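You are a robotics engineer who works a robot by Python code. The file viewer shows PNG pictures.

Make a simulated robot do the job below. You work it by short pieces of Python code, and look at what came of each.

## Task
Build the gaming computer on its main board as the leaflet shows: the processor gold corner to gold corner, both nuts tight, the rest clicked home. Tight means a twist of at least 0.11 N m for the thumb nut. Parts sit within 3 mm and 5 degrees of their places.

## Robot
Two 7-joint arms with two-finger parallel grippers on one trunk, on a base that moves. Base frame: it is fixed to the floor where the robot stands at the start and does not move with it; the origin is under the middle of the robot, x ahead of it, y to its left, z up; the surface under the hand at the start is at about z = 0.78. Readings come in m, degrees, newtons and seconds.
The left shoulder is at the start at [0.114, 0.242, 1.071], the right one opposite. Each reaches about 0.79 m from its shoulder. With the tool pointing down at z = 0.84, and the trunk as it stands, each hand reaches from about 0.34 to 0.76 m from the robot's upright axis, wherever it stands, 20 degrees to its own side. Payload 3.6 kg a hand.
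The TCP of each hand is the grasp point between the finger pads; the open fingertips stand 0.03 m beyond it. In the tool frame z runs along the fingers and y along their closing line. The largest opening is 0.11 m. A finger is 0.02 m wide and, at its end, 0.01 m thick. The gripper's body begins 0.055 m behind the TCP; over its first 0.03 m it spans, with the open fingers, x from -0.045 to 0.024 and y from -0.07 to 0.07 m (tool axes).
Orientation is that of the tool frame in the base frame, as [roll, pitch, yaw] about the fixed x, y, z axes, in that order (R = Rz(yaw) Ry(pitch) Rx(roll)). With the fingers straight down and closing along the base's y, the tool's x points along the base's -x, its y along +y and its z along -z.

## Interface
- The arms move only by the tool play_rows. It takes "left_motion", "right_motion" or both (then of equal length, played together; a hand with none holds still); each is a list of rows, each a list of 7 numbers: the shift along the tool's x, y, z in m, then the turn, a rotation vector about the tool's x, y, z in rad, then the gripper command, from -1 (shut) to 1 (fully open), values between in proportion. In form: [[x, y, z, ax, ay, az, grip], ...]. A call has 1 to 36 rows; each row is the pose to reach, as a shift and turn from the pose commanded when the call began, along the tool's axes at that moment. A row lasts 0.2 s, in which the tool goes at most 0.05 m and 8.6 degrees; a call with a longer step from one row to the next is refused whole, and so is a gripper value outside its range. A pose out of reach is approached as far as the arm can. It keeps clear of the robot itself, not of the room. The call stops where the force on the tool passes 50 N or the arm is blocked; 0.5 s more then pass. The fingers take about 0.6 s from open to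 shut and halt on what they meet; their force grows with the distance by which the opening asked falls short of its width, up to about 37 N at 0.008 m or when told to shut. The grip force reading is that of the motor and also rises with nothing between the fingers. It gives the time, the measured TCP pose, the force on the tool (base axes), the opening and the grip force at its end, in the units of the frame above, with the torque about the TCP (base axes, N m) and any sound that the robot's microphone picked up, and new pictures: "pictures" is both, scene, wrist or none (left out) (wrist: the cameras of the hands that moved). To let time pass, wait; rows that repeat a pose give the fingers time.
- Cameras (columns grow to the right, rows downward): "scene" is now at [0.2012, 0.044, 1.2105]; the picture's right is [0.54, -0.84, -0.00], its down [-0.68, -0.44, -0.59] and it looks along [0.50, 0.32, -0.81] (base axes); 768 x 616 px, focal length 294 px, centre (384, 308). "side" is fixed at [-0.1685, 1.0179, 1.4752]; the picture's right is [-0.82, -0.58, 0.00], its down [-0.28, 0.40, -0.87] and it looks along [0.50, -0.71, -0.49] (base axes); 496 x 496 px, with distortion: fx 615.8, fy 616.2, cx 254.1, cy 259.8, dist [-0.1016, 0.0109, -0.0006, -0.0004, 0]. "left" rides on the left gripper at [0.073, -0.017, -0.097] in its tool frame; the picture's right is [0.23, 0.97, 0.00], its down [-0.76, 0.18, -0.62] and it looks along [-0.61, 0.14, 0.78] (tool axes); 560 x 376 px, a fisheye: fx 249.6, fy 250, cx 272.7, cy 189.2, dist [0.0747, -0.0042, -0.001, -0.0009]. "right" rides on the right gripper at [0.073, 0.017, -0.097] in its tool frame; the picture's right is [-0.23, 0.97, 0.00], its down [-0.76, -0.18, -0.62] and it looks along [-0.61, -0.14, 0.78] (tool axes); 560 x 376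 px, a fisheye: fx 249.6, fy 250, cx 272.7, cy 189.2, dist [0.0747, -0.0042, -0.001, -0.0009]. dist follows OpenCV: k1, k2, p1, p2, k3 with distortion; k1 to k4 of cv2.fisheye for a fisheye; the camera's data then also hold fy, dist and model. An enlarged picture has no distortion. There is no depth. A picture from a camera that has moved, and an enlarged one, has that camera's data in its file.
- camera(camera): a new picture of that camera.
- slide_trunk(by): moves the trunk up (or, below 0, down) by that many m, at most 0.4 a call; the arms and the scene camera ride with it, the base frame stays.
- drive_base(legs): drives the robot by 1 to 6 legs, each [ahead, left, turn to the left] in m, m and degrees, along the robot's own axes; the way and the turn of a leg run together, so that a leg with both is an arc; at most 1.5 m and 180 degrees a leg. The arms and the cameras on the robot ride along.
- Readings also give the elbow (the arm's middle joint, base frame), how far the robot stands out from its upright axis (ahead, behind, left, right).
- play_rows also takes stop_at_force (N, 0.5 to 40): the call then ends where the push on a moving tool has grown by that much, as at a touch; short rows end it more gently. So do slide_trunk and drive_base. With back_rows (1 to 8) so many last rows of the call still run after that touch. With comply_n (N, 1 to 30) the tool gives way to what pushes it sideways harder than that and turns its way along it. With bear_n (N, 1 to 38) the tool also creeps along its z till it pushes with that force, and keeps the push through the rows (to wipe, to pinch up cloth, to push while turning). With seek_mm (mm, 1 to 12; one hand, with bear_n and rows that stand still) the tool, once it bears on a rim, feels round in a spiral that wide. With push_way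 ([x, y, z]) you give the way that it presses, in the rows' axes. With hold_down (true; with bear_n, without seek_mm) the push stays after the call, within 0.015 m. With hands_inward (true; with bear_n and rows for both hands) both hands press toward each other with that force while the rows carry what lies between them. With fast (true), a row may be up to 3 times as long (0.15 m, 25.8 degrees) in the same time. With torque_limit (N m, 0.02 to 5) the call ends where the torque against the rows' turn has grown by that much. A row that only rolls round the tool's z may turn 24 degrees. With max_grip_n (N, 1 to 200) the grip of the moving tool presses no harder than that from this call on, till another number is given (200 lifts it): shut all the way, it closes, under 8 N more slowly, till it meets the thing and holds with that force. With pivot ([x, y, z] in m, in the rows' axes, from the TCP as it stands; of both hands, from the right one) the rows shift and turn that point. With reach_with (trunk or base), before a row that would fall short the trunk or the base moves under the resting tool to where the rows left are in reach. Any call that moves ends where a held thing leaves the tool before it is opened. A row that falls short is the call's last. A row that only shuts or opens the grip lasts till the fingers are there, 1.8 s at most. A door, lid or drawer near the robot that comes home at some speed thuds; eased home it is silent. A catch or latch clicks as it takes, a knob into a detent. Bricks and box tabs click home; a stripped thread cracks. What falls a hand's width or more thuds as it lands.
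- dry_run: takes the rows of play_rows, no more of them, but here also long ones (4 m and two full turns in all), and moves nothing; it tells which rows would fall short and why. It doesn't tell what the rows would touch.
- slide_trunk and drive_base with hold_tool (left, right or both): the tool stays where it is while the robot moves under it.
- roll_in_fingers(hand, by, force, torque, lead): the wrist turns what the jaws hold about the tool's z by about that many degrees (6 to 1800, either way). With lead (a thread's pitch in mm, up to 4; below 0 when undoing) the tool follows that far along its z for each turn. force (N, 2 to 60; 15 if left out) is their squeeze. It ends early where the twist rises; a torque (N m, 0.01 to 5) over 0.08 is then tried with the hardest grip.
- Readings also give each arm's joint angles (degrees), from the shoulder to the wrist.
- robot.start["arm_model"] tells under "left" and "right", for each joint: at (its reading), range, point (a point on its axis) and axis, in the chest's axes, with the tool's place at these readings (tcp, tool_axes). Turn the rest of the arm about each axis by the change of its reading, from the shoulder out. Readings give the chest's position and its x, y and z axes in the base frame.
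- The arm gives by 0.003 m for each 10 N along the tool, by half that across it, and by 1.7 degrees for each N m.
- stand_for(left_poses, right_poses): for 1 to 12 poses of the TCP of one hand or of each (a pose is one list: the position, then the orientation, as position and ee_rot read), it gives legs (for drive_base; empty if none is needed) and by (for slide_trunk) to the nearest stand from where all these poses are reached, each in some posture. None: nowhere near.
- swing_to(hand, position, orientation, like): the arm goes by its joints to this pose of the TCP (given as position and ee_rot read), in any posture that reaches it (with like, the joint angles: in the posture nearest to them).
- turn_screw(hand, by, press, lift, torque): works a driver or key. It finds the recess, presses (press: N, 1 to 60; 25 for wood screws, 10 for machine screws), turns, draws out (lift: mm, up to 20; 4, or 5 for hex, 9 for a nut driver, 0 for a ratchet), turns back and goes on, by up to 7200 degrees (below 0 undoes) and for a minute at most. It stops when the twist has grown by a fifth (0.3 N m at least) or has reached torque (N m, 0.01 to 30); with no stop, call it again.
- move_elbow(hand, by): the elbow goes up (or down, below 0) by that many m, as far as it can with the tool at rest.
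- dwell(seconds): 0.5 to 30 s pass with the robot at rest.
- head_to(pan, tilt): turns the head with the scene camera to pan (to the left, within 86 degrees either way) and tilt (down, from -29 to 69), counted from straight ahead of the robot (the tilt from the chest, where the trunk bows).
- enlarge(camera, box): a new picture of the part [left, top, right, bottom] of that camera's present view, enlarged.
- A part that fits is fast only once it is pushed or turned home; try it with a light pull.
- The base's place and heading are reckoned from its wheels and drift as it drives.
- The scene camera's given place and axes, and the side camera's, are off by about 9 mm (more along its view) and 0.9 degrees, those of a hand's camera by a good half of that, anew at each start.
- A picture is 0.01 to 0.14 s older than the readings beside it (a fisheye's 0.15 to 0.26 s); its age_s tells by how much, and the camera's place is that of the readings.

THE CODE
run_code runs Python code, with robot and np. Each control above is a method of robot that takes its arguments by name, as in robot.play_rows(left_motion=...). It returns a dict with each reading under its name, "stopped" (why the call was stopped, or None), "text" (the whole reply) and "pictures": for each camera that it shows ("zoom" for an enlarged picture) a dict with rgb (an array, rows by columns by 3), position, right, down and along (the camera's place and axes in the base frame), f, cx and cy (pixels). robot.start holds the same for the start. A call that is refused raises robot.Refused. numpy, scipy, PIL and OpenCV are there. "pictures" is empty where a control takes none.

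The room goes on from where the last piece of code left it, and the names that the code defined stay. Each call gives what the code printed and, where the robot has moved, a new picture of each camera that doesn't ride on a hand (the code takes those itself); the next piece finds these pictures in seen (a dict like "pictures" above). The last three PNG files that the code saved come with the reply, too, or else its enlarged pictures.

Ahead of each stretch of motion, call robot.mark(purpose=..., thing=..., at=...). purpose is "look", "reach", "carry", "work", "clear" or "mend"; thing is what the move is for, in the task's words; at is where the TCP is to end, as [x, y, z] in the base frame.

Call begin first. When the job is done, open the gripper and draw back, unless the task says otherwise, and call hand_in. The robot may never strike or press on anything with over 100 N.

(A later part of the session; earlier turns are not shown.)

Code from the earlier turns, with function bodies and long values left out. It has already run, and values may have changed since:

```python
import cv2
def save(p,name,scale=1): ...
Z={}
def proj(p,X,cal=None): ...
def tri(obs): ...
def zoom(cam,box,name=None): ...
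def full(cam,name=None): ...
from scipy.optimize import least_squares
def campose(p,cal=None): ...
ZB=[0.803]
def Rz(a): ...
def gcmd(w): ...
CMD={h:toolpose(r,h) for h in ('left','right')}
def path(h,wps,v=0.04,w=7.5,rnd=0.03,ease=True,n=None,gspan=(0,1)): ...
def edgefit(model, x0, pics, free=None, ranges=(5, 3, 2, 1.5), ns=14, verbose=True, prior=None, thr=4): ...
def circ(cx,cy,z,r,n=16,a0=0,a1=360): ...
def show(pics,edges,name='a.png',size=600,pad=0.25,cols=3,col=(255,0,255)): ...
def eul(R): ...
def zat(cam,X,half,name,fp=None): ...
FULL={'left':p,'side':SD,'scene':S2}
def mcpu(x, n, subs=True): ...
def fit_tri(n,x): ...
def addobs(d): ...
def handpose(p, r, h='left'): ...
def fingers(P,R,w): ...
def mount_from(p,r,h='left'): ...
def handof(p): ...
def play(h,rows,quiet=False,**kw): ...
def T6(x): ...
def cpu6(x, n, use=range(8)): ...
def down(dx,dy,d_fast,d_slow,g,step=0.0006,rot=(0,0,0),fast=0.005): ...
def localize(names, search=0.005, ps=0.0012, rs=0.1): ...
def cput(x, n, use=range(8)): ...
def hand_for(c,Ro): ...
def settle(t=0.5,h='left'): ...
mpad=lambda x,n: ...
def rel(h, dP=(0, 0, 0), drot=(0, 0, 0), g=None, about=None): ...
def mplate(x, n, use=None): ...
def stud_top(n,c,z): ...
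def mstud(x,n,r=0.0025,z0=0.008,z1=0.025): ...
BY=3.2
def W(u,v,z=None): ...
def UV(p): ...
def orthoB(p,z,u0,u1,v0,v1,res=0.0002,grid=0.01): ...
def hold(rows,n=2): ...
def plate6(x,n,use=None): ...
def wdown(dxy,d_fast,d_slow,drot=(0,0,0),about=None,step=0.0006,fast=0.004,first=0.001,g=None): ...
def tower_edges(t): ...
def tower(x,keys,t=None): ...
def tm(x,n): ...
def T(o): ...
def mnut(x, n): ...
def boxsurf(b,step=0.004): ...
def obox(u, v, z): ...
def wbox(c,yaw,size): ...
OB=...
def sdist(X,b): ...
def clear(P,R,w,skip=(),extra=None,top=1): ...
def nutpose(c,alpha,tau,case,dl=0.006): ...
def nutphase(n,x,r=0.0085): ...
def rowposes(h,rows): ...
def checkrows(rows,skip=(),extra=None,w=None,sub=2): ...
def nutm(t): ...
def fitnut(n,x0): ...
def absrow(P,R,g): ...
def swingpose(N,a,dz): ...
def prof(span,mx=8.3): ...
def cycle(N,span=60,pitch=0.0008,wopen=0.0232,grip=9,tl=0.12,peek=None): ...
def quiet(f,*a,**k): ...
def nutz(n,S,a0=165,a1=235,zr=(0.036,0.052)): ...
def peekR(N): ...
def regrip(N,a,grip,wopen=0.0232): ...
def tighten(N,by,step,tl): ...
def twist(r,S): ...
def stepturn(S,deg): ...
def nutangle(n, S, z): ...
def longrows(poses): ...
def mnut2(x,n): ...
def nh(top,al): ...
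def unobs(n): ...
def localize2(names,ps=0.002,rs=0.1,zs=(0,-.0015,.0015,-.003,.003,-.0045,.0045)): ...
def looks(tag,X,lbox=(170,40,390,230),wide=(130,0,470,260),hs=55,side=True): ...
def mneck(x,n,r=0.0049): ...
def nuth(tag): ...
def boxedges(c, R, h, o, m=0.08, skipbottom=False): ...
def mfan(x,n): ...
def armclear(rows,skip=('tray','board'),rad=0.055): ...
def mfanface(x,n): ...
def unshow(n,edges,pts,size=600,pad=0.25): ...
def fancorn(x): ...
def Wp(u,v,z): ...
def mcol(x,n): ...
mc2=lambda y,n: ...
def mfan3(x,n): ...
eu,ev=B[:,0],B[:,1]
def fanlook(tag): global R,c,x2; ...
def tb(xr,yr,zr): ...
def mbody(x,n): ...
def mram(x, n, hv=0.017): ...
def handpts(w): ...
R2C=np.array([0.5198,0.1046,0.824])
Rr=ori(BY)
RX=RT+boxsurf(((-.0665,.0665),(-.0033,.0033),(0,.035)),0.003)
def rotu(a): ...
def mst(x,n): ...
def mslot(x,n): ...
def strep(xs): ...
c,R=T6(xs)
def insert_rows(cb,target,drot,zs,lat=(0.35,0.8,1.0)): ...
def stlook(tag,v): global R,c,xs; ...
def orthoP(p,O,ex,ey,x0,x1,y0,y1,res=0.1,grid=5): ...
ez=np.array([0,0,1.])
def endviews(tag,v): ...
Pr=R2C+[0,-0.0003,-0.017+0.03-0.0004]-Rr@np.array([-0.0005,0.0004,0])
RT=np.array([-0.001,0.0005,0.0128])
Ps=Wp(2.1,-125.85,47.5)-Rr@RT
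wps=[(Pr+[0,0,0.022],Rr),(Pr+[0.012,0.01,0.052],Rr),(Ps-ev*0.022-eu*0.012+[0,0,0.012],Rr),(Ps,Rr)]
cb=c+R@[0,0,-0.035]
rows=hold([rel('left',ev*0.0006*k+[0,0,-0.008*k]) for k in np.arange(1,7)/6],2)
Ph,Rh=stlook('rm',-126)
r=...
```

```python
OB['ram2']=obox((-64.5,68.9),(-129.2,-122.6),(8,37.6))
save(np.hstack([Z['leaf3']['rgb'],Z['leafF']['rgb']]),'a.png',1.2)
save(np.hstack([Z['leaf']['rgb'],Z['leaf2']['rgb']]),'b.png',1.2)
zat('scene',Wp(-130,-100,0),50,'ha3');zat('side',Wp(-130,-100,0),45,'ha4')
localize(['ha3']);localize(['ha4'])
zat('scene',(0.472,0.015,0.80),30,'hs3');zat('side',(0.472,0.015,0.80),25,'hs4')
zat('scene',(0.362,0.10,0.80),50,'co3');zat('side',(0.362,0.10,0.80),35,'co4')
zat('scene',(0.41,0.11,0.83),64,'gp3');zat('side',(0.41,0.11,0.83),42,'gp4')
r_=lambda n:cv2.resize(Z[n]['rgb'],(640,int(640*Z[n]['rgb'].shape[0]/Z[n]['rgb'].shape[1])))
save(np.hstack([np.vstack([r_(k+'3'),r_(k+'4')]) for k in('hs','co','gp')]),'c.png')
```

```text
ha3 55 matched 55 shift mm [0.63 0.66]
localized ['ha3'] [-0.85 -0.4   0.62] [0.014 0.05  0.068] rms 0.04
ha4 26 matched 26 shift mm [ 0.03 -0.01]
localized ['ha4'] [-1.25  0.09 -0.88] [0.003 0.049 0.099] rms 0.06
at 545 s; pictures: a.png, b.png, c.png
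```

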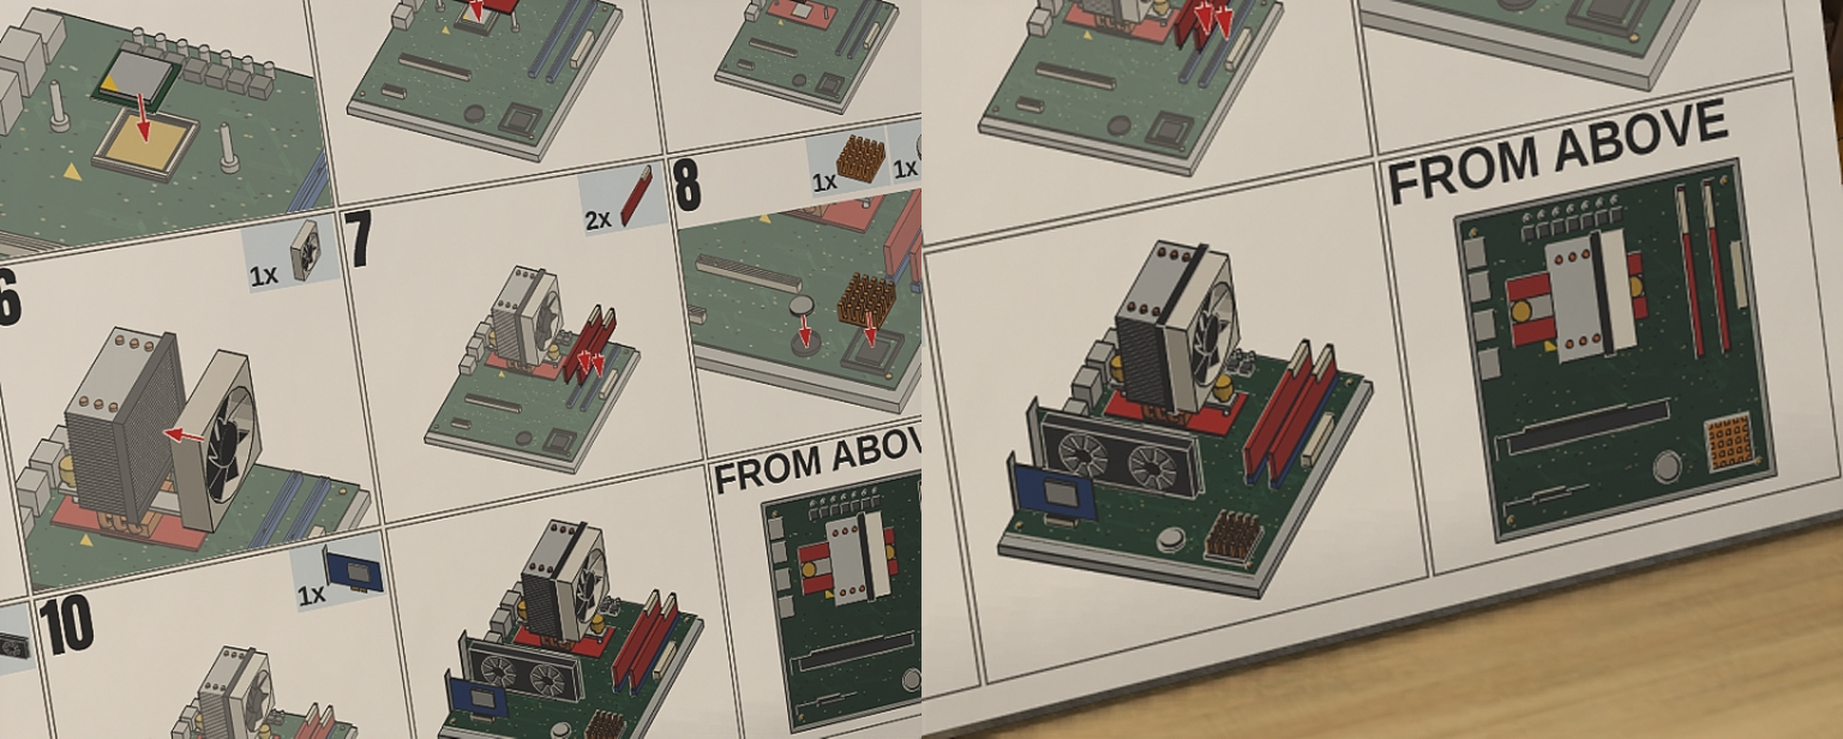

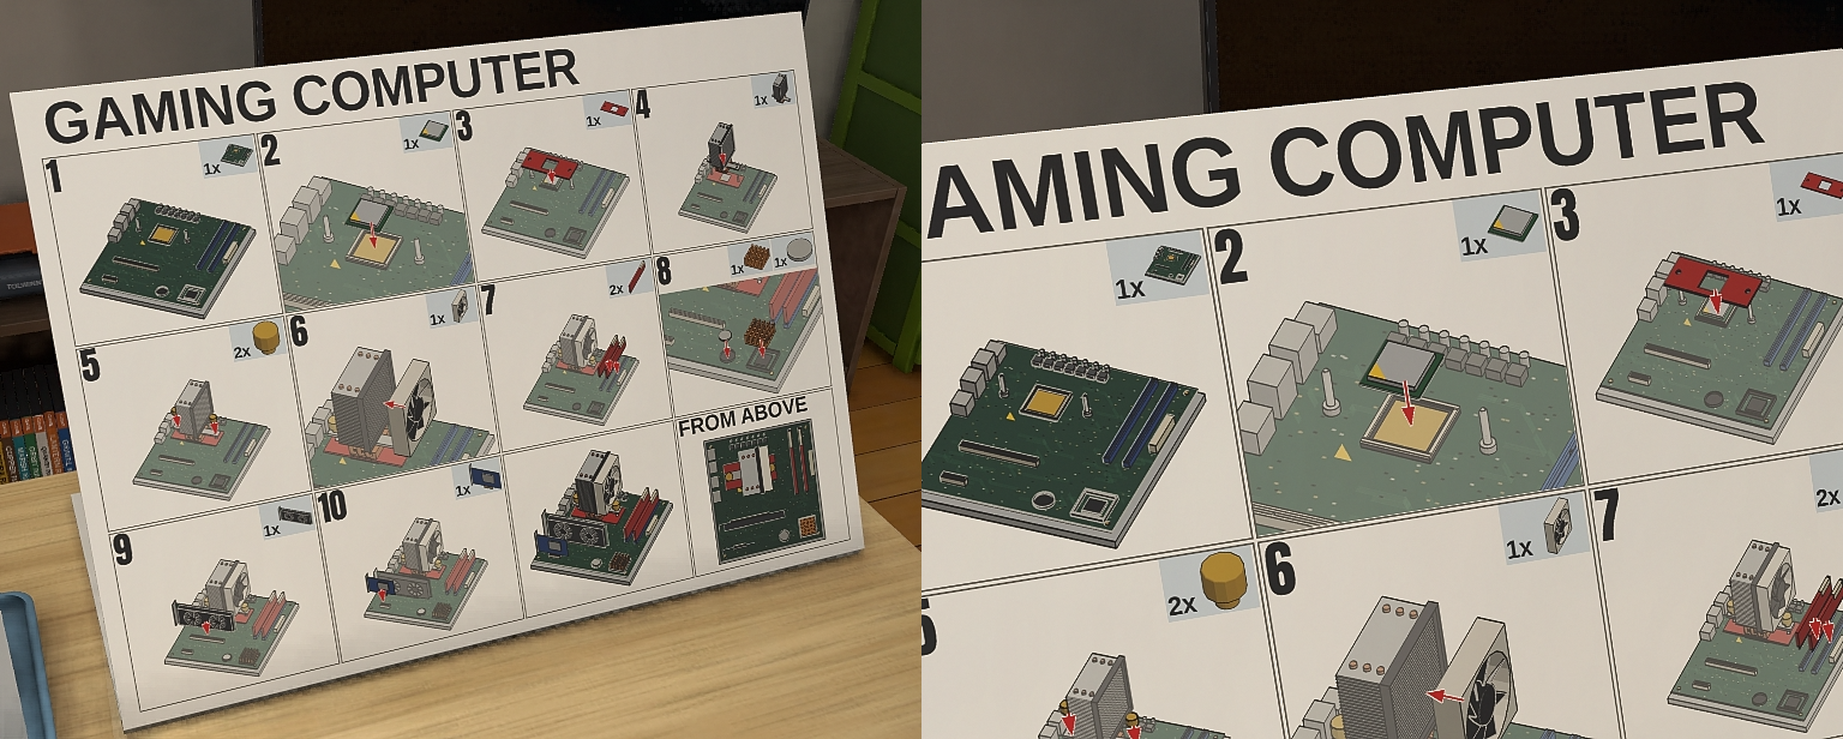

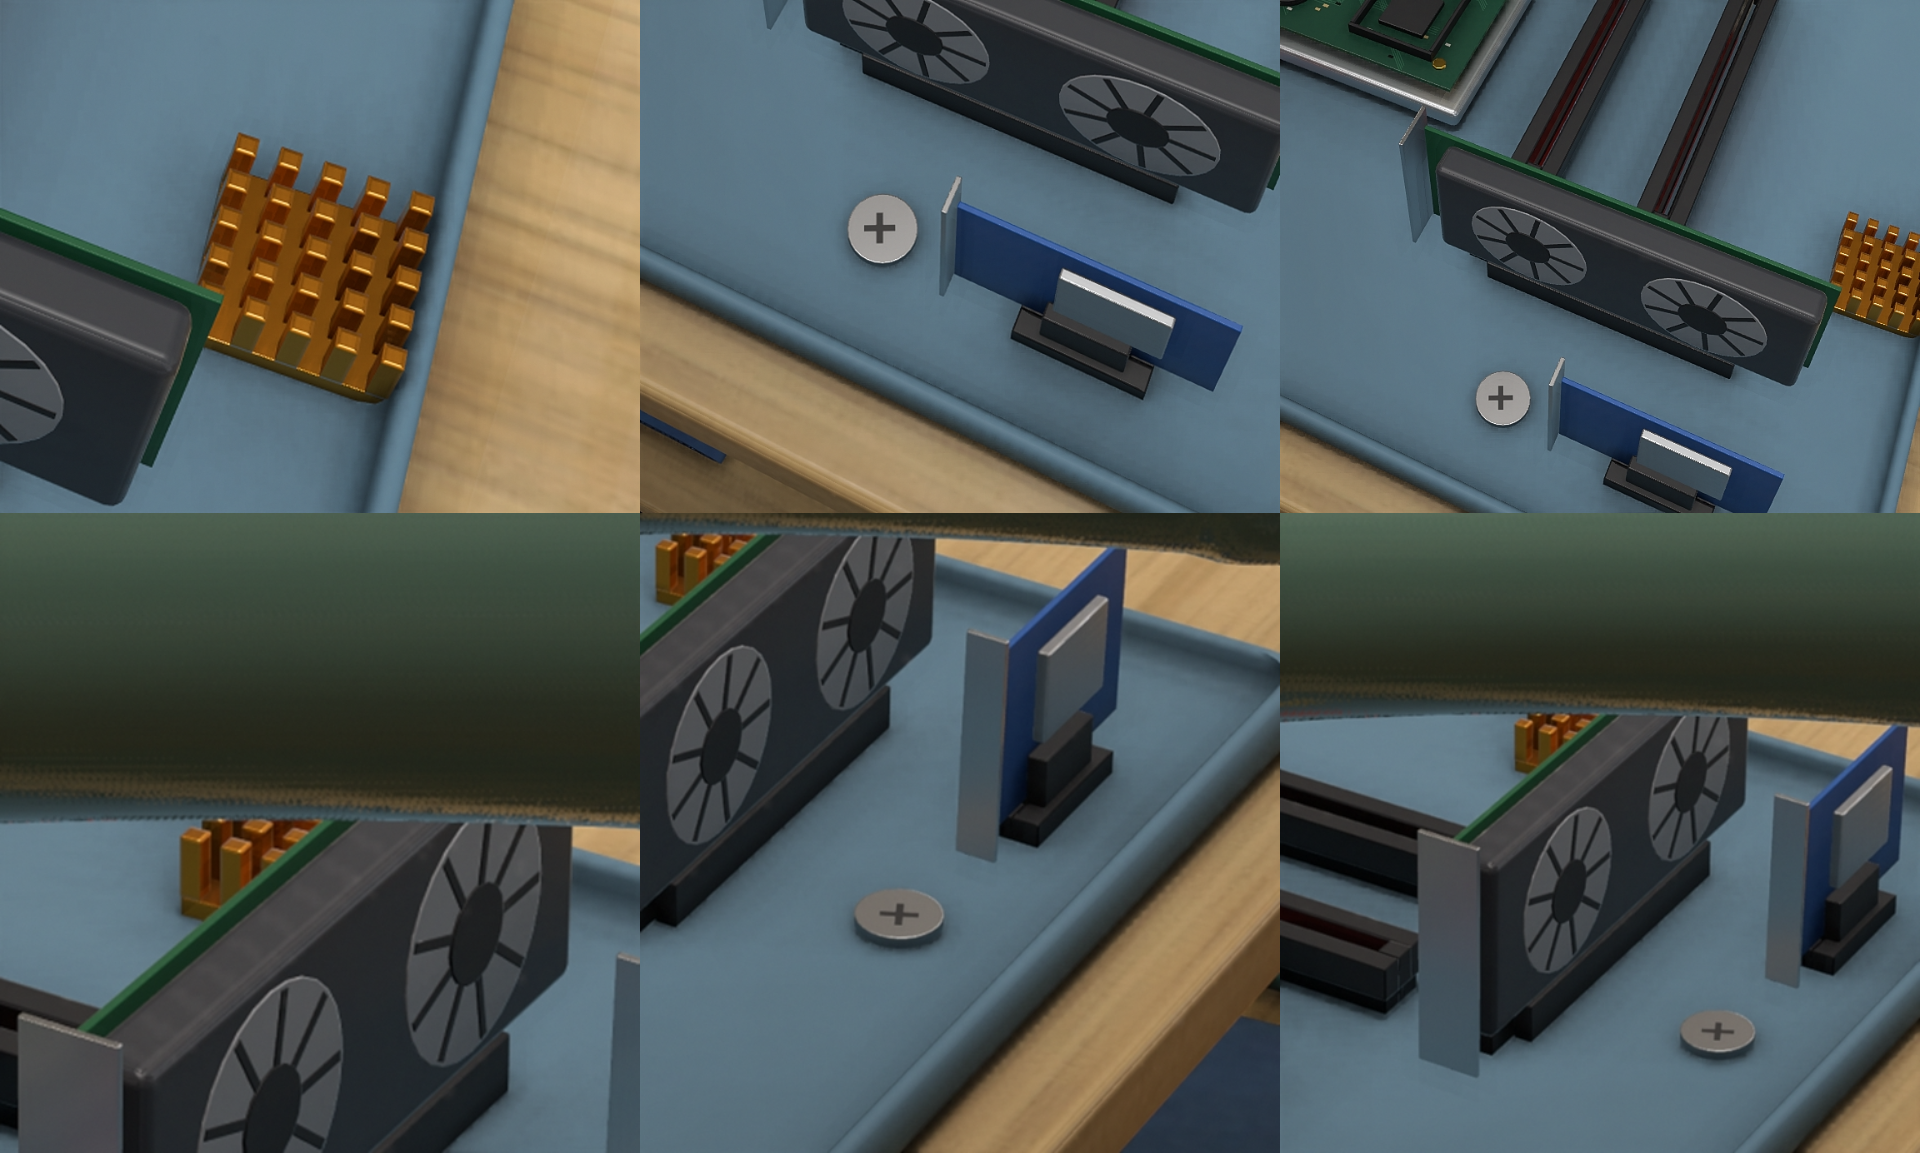

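```python
FULL['side']=full('side');FULL['right']=full('right');save(FULL['right'],'a.png',2)
zoom('side',[258,122,300,172],'l8s');save(Z['l8s'],'b.png',2)
im=Z['leaf']['rgb'][180:330,540:700];im2=Z['leafF']['rgb'][330:480,540:700];im3=Z['leaf3']['rgb'][200:330,610:768];im4=Z['leafF']['rgb'][400:500,160:300]
save(np.hstack([cv2.resize(i,(600,560),interpolation=cv2.INTER_CUBIC) for i in(im,im2,im3)]),'c.png')
print([(k,Z[k]['cam'],Z[k]['f']) for k in ('h4','h5','h6','h7','Ra','Rb','Rc','leaf','leafF','leaf3')])
```

```text
[('h4', 'scene', 2130.1), ('h5', 'scene', 2414.1), ('h6', 'scene', 1736.4), ('h7', 'scene', 1448.5), ('Ra', 'right', 490.9), ('Rb', 'right', 1289.7), ('Rc', 'right', 579.4), ('leaf', 'scene', 1005.9), ('leafF', 'scene', 2655.7), ('leaf3', 'scene', 1881.1)]
at 545 s; pictures: a.png, b.png, c.png
```

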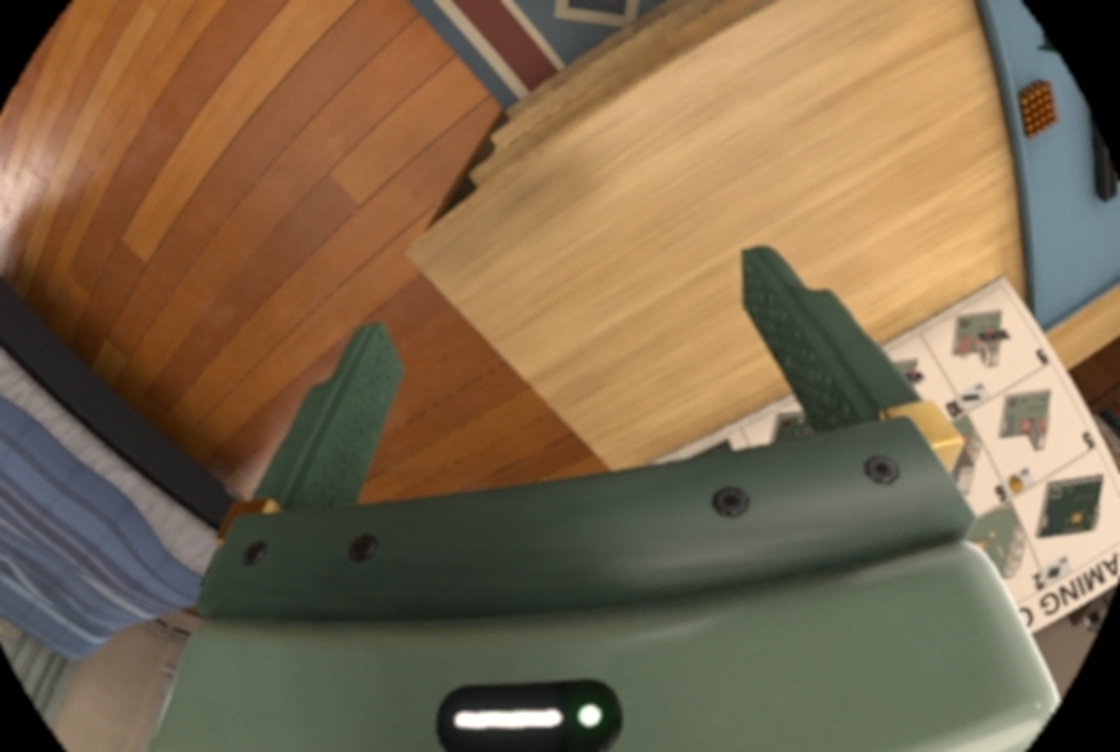

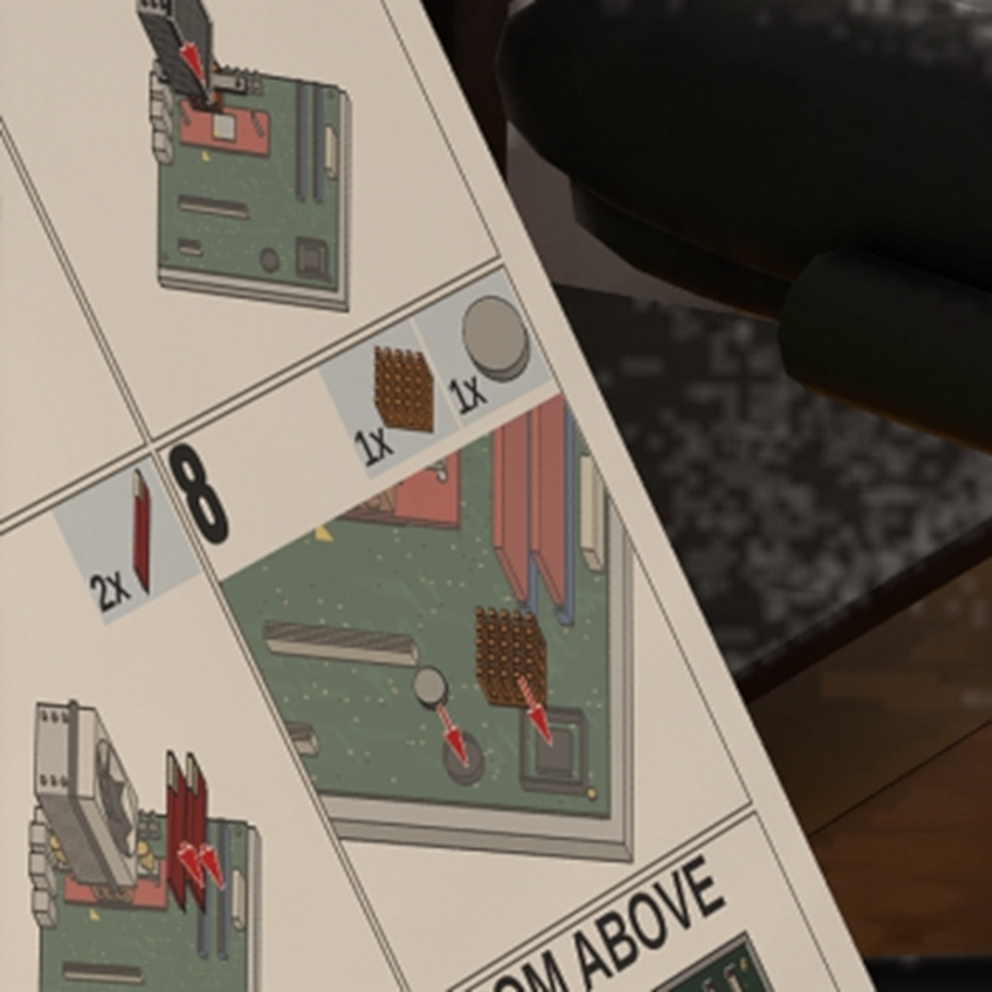

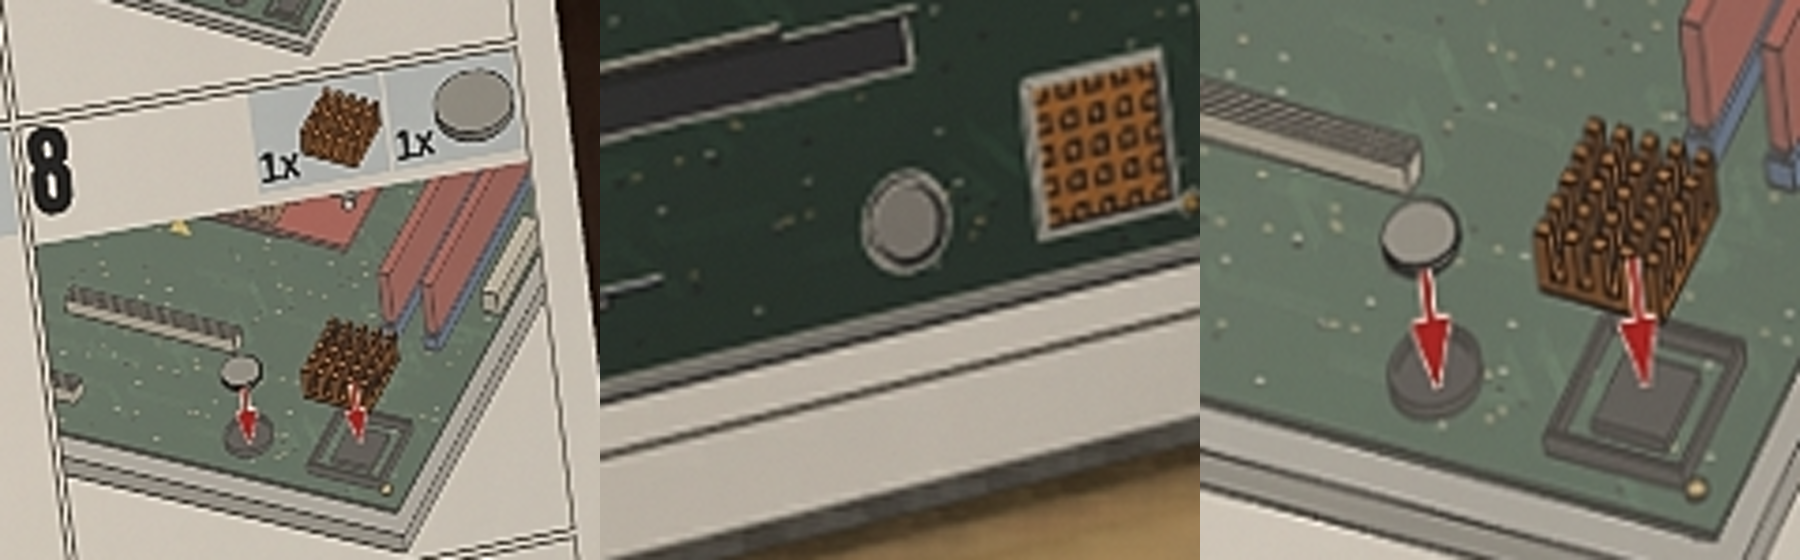

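```python
ims=[orthoB(Z[n],ZB[0]+0.004,-0.160,-0.105,-0.150,-0.045,res=0.000115,grid=0.005) for n in('rb2','fe3','ha3','ha4')]
save(np.vstack([np.hstack(ims[:2]),np.hstack(ims[2:])]),'a.png')
save(np.hstack([cv2.resize(Z['rb5']['rgb'],(900,int(900*Z['rb5']['rgb'].shape[0]/Z['rb5']['rgb'].shape[1]))),np.zeros((int(900*Z['rb5']['rgb'].shape[0]/Z['rb5']['rgb'].shape[1]),4,3))]),'b.png');save(Z['rb6'],'c.png',1.5)
```

```text
at 545 s; pictures: a.png, b.png, c.png
```

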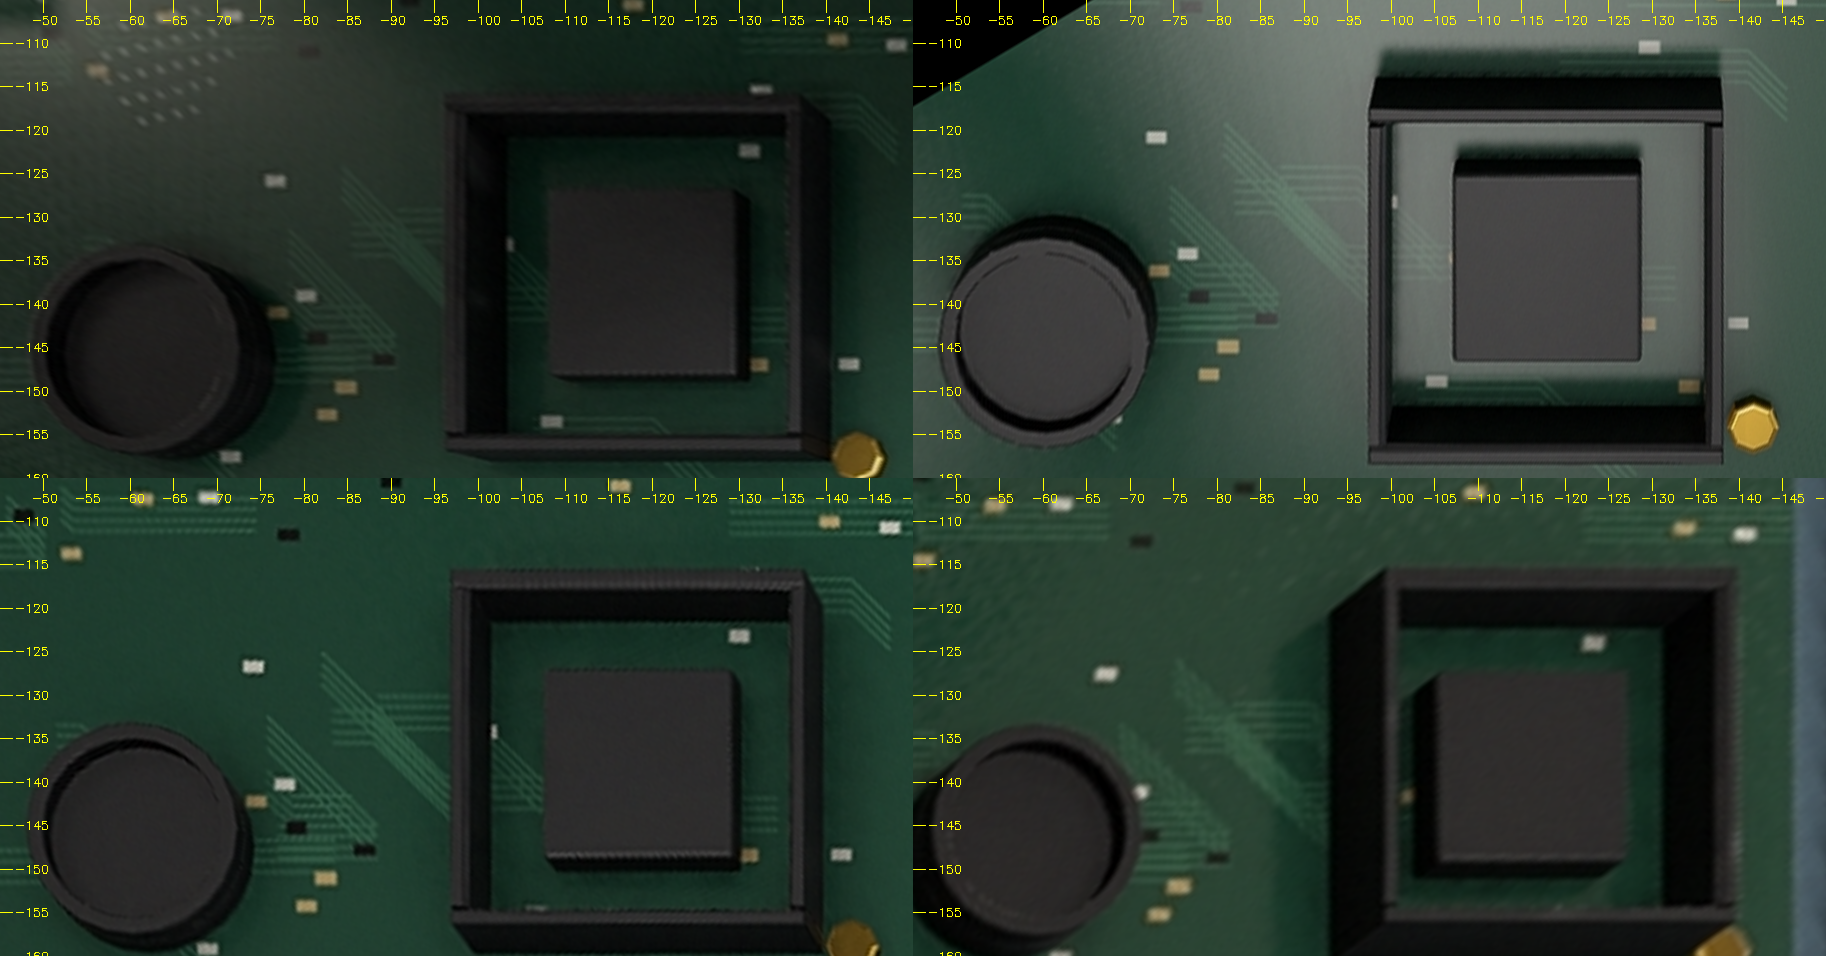

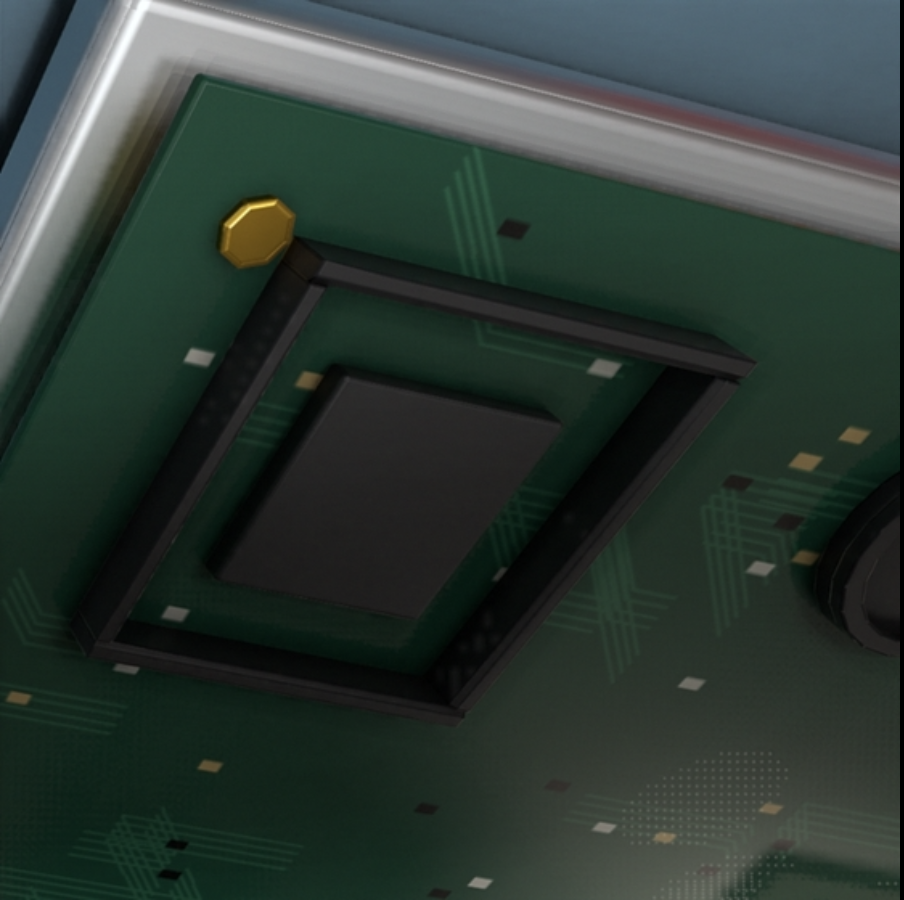

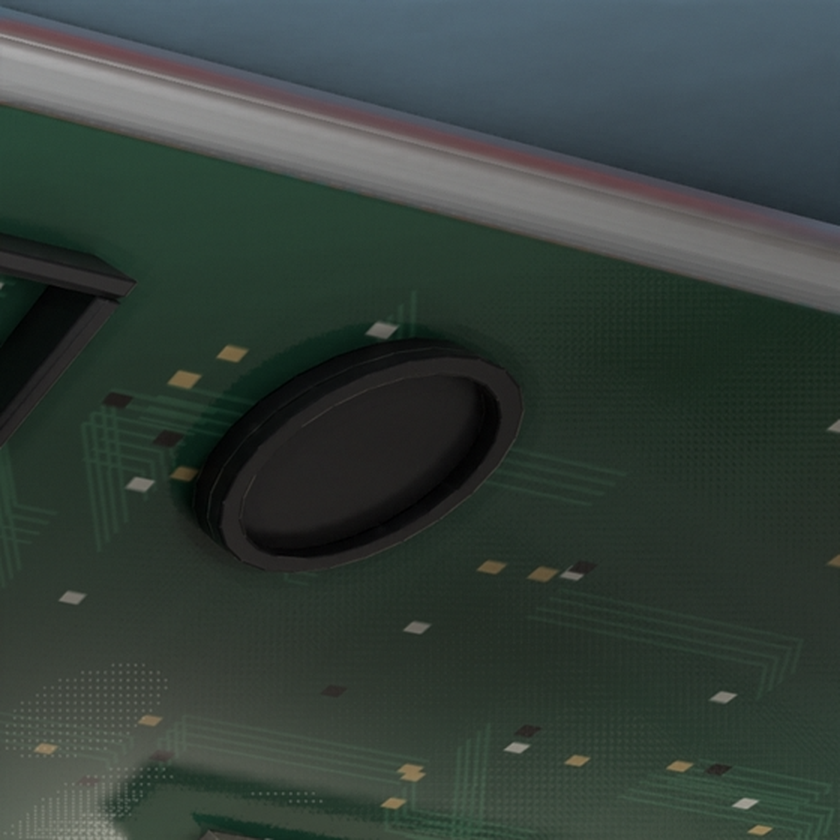

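```python
def mframe(x,n):
    u,v,h,z=x;o=campose(Z[n])[0];ou,ov=UV(o)*1000;E=[]
    for s in(1,-1):
        zz=0.3 if (ou-u)*s>h else z; E.append((Wp(u+s*h,v-h*.8,zz),Wp(u+s*h,v+h*.8,zz)))
        zz=0.3 if (ov-v)*s>h else z; E.append((Wp(u-h*.8,v+s*h,zz),Wp(u+h*.8,v+s*h,zz)))
    return E
yf=edgefit(mframe,[-137,-118,20.4,5],['rb5','fe3','ha3','ha4'],ranges=(6,3,2,1.5))
def mhold(x,n):
    u,v,r,z=x[:4];c=Wp(u,v,z);o=campose(Z[n])[0];a=np.degrees(np.arctan2(o[1]-c[1],o[0]-c[0]))
    return circ(c[0],c[1],c[2],r/1000,6,a+100,a+260)+circ(c[0],c[1],ZB[0],r/1000,4,a-60,a+60)
yh=edgefit(mhold,[-145,-60,12,3.8],['rb6','fe3','ha3','ha4'],ranges=(6,3,2,1.5),ns=6)
def mhold2(x,n):
    u,v,r,z,ri,zf=x;c=Wp(u,v,z);o=campose(Z[n])[0];a=np.degrees(np.arctan2(o[1]-c[1],o[0]-c[0]))
    return circ(c[0],c[1],c[2],ri/1000,4,a+130,a+230)+circ(c[0],c[1],ZB[0]+zf/1000,ri/1000,4,a+140,a+220)
yh2=edgefit(mhold2,list(yh)+[10.3,2.0],['rb6','fe3','ha3','ha4'],free=[4,5],ranges=(2,1.5),ns=6)
show(['rb5','fe3','ha3','ha4'],lambda n:mframe(yf,n),'a.png',size=480,cols=4);show(['rb6','fe3','ha3','ha4'],lambda n:mhold(yh,n)+mhold2(yh2,n),'b.png',size=480,cols=4)
def mhs(x,n):
    # x,y,ztop,roll,pitch,yaw,pitch of pins, pin width : outlines of pin tops
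    c,R=T6(x);E=[];p,w=x[6],x[7]/2
    for i in range(-2,3):
        for j in range(-2,3):
            q=[c+R@np.array([i*p+a*w,j*p+b*w,0]) for a,b in((1,-1),(1,1),(-1,1),(-1,-1))]
            E+=[(q[k],q[(k+1)%4]) for k in range(4)]
    return E
P1_=[tri([(Z['hs3'],np.array(a)*768/640),(Z['rj7'],b)]) for a,b in(((245,141),(422,397)),((421,199),(208,357)),((394,360),(125,76)))]
print(P1_)
```

```text
fit [-136.8263 -117.743    20.5075    2.6492] {'rb5': (51, 0.5), 'fe3': (56, 0.29), 'ha3': (54, 0.19), 'ha4': (56, 0.29)}
fit [-144.8319  -59.8257   12.1921    3.3282] {'rb6': (51, 0.58), 'fe3': (59, 0.53), 'ha3': (58, 0.28), 'ha4': (56, 0.22)}
fit [-144.8319  -59.8257   12.1921    3.3282   10.4123    1.7439] {'rb6': (45, 0.3), 'fe3': (48, 0.19), 'ha3': (48, 0.21), 'ha4': (48, 0.27)}
[(array([0.4849, 0.0342, 0.806 ]), array([0.0002, 0.0002])), (array([0.4881, 0.0023, 0.8062]), array([0.0001, 0.0001])), (array([ 0.4567, -0.0019,  0.8043]), array([0.0003, 0.0003]))]
at 545 s; pictures: a.png, b.png
```

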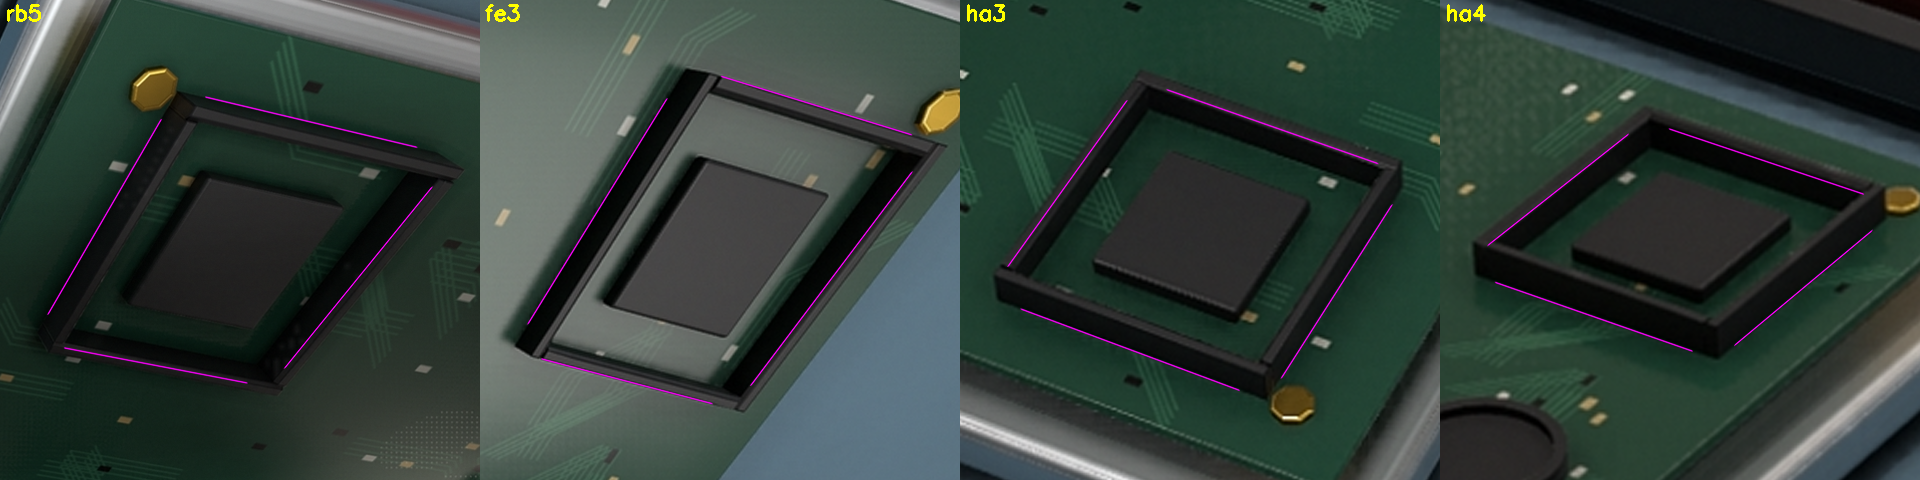

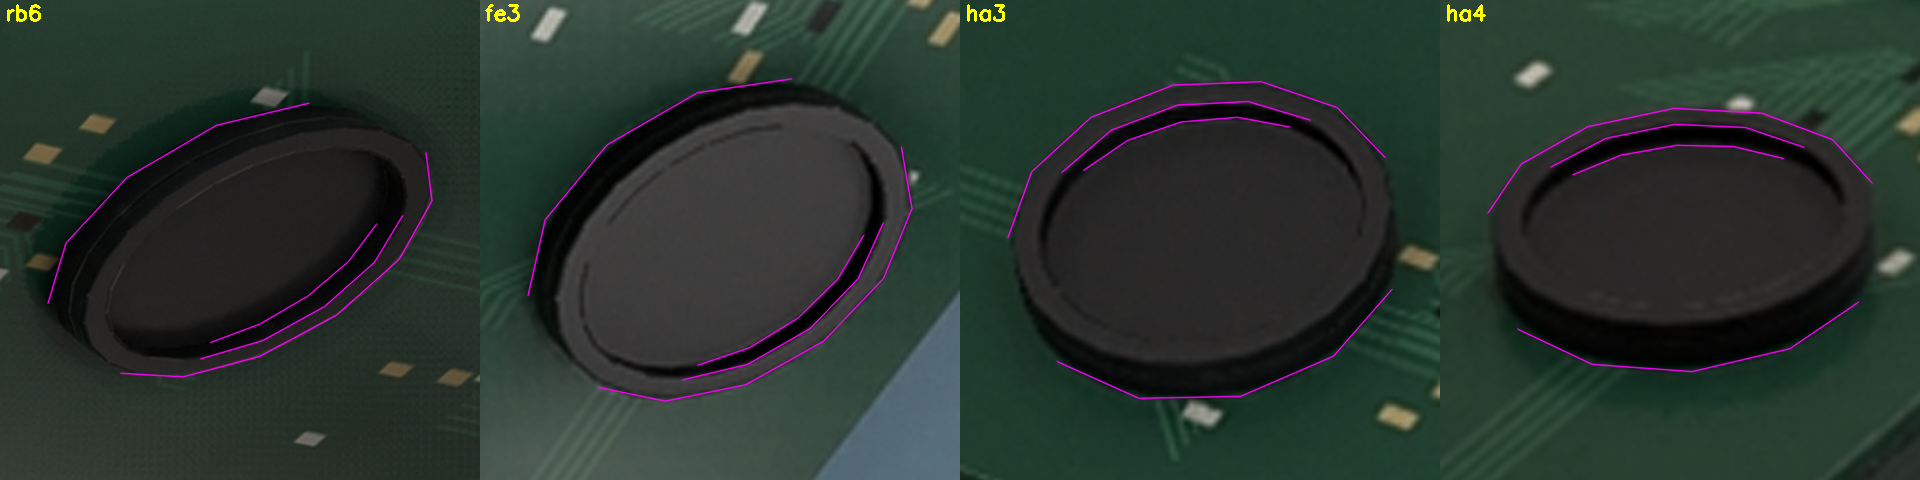

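```python
yf=edgefit(mframe,[-136.8,-117.75,20.5,5.0],['rb5','fe3','ha3','ha4'],ranges=(2,1.5))
def mhs2(x,n):
    c,R=T6(x);E=[];p,w=x[6],x[7]/2;o=R.T@(campose(Z[n])[0]-c);sx,sy=-np.sign(o[0]),-np.sign(o[1])
    for i in range(-2,3):
        for j in range(-2,3):
            P=lambda a,b:c+R@np.array([i*p+a*w,j*p+b*w,0])
            if i==2*sx: E.append((P(sx,-.6),P(sx,.6)))
            if j==2*sy: E.append((P(-.6,sy),P(.6,sy)))
    return E
x0=[0.4707,0.0164,0.806,0,0,6,0.008,0.004]
xh=edgefit(mhs2,x0,['hs3','rj7','rb7'],free=[0,1,2,5,6],ranges=(8,5,3,2),ns=3)
show(['hs3','rj7','rb7'],lambda n:mhs(xh,n),'a.png',size=640,pad=0.8)
def mcoin(x,n):
    c,R=T6(x);r,h=x[6],x[7];o=R.T@(campose(Z[n])[0]-c);a=np.degrees(np.arctan2(o[1],o[0]))
    return [(c+R@p,c+R@q) for p,q in circ(0,0,0,r,8,a+95,a+265)+circ(0,0,-h,r,6,a-70,a+70)]
cc=tri([(Z['co3'],np.array((882-640,228))*768/640),(Z['co4'],np.array((899-640,914-513))*496/640)]);print(cc)
xcn=edgefit(lambda x,n:[(x[:3]+p,x[:3]+q) for p,q in circ(0,0,0,x[3],12)],list(cc[0])+[0.0097],['co3','co4'],ranges=(4,3,2),ns=4)
show(['co3','co4'],lambda n:mcoin(list(xcn[:3])+[0,0,0,0.01,0.0032],n),'b.png',size=640,pad=0.5)
save(np.hstack([cv2.resize(Z['gp3']['rgb'],(1152,924)),cv2.resize(Z['gp4']['rgb'],(924,924))]),'c.png')
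```

```text
fit [-136.8475 -117.7813   20.4435    5.1869] {'rb5': (43, 0.22), 'fe3': (56, 0.45), 'ha3': (55, 0.18), 'ha4': (55, 0.25)}
fit [0.4569 0.0276 0.8045 0.     0.     5.8365 0.0145 0.004 ] {'hs3': (16, 0.3), 'rj7': (16, 0.35), 'rb7': (12, 0.83)}
(array([0.3627, 0.1244, 0.7912]), array([0., 0.]))
fit [0.3627 0.1241 0.7912 0.0099] {'co3': (48, 0.43), 'co4': (48, 0.41)}
at 545 s; pictures: a.png, b.png
```

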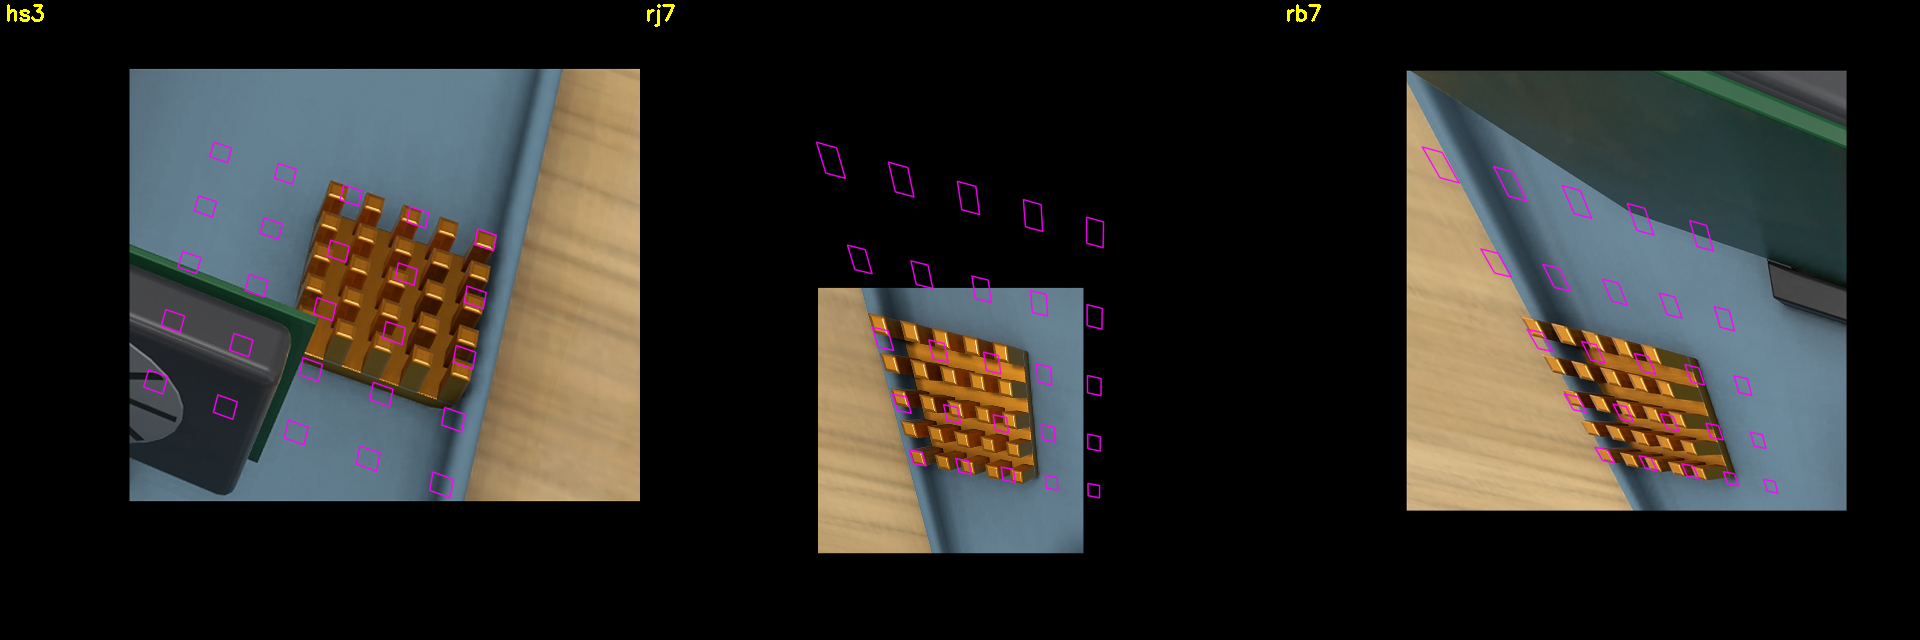

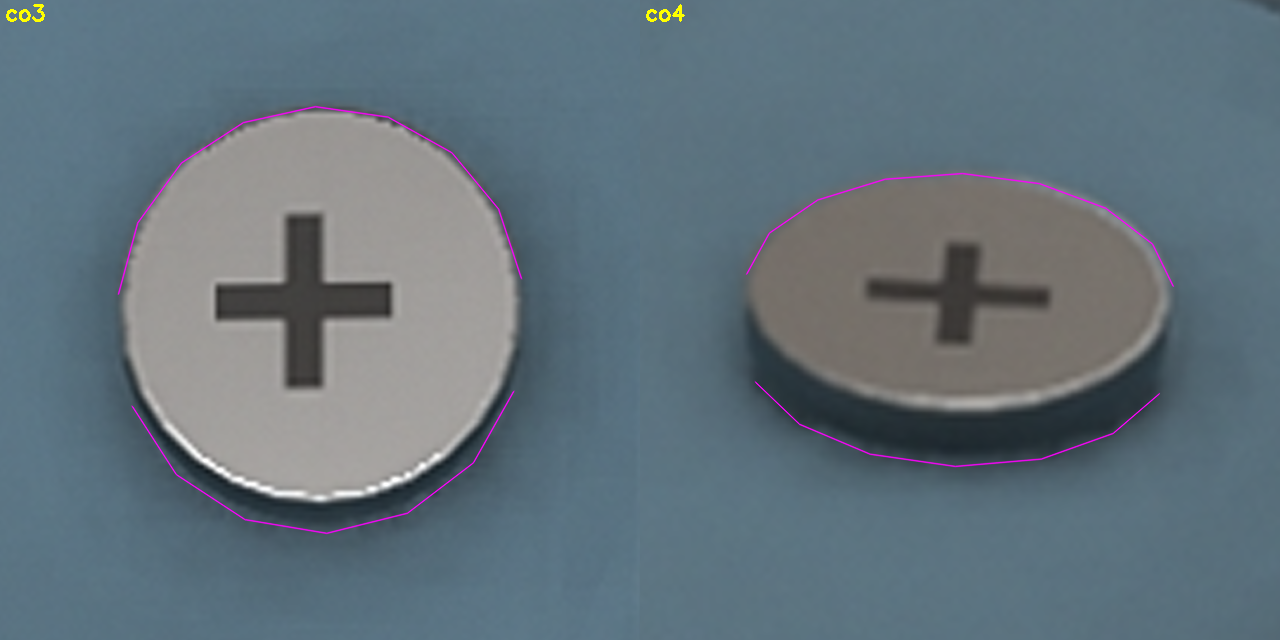

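```python
obs=[('hs3',(2,2),np.array((245,143))*1.2),('hs3',(2,-2),np.array((421,201))*1.2),('hs3',(-2,-2),np.array((394,358))*1.2),('hs3',(-2,1),np.array((256,313))*1.2),
('rj7',(2,2),(420,397)),('rj7',(2,-2),(208,357)),('rj7',(-2,-2),(125,76)),('rj7',(-2,2),(385,134))]
f=lambda y:np.concatenate([proj(Z[n],np.array(y[:3])+Rz(y[3])@np.array([i*y[4],j*y[4],0]))-np.array(uv) for n,(i,j),uv in obs])
s=least_squares(f,[0.47,0.016,0.806,6,0.008],x_scale=[1e-3]*3+[1,1e-3]);print(s.x,np.round(s.fun,1))
xh=list(s.x[:3])+[0,0,s.x[3],s.x[4],0.004]
show(['hs3','rj7','hs4'],lambda n:mhs(xh,n),'a.png',size=640,pad=0.8)
save(Z['gp3'],'b.png',2);save(Z['gp4'],'c.png',2.5)
```

```text
[0.4709 0.016  0.8049 6.0329 0.008 ] [ 1.2  2.   1.5  1.6  1.3 -1.   0.7 -4.   0.6  0.1  1.7  1.6  1.  -1.6  0.9 -1.9]
at 545 s; pictures: a.png, b.png, c.png
```

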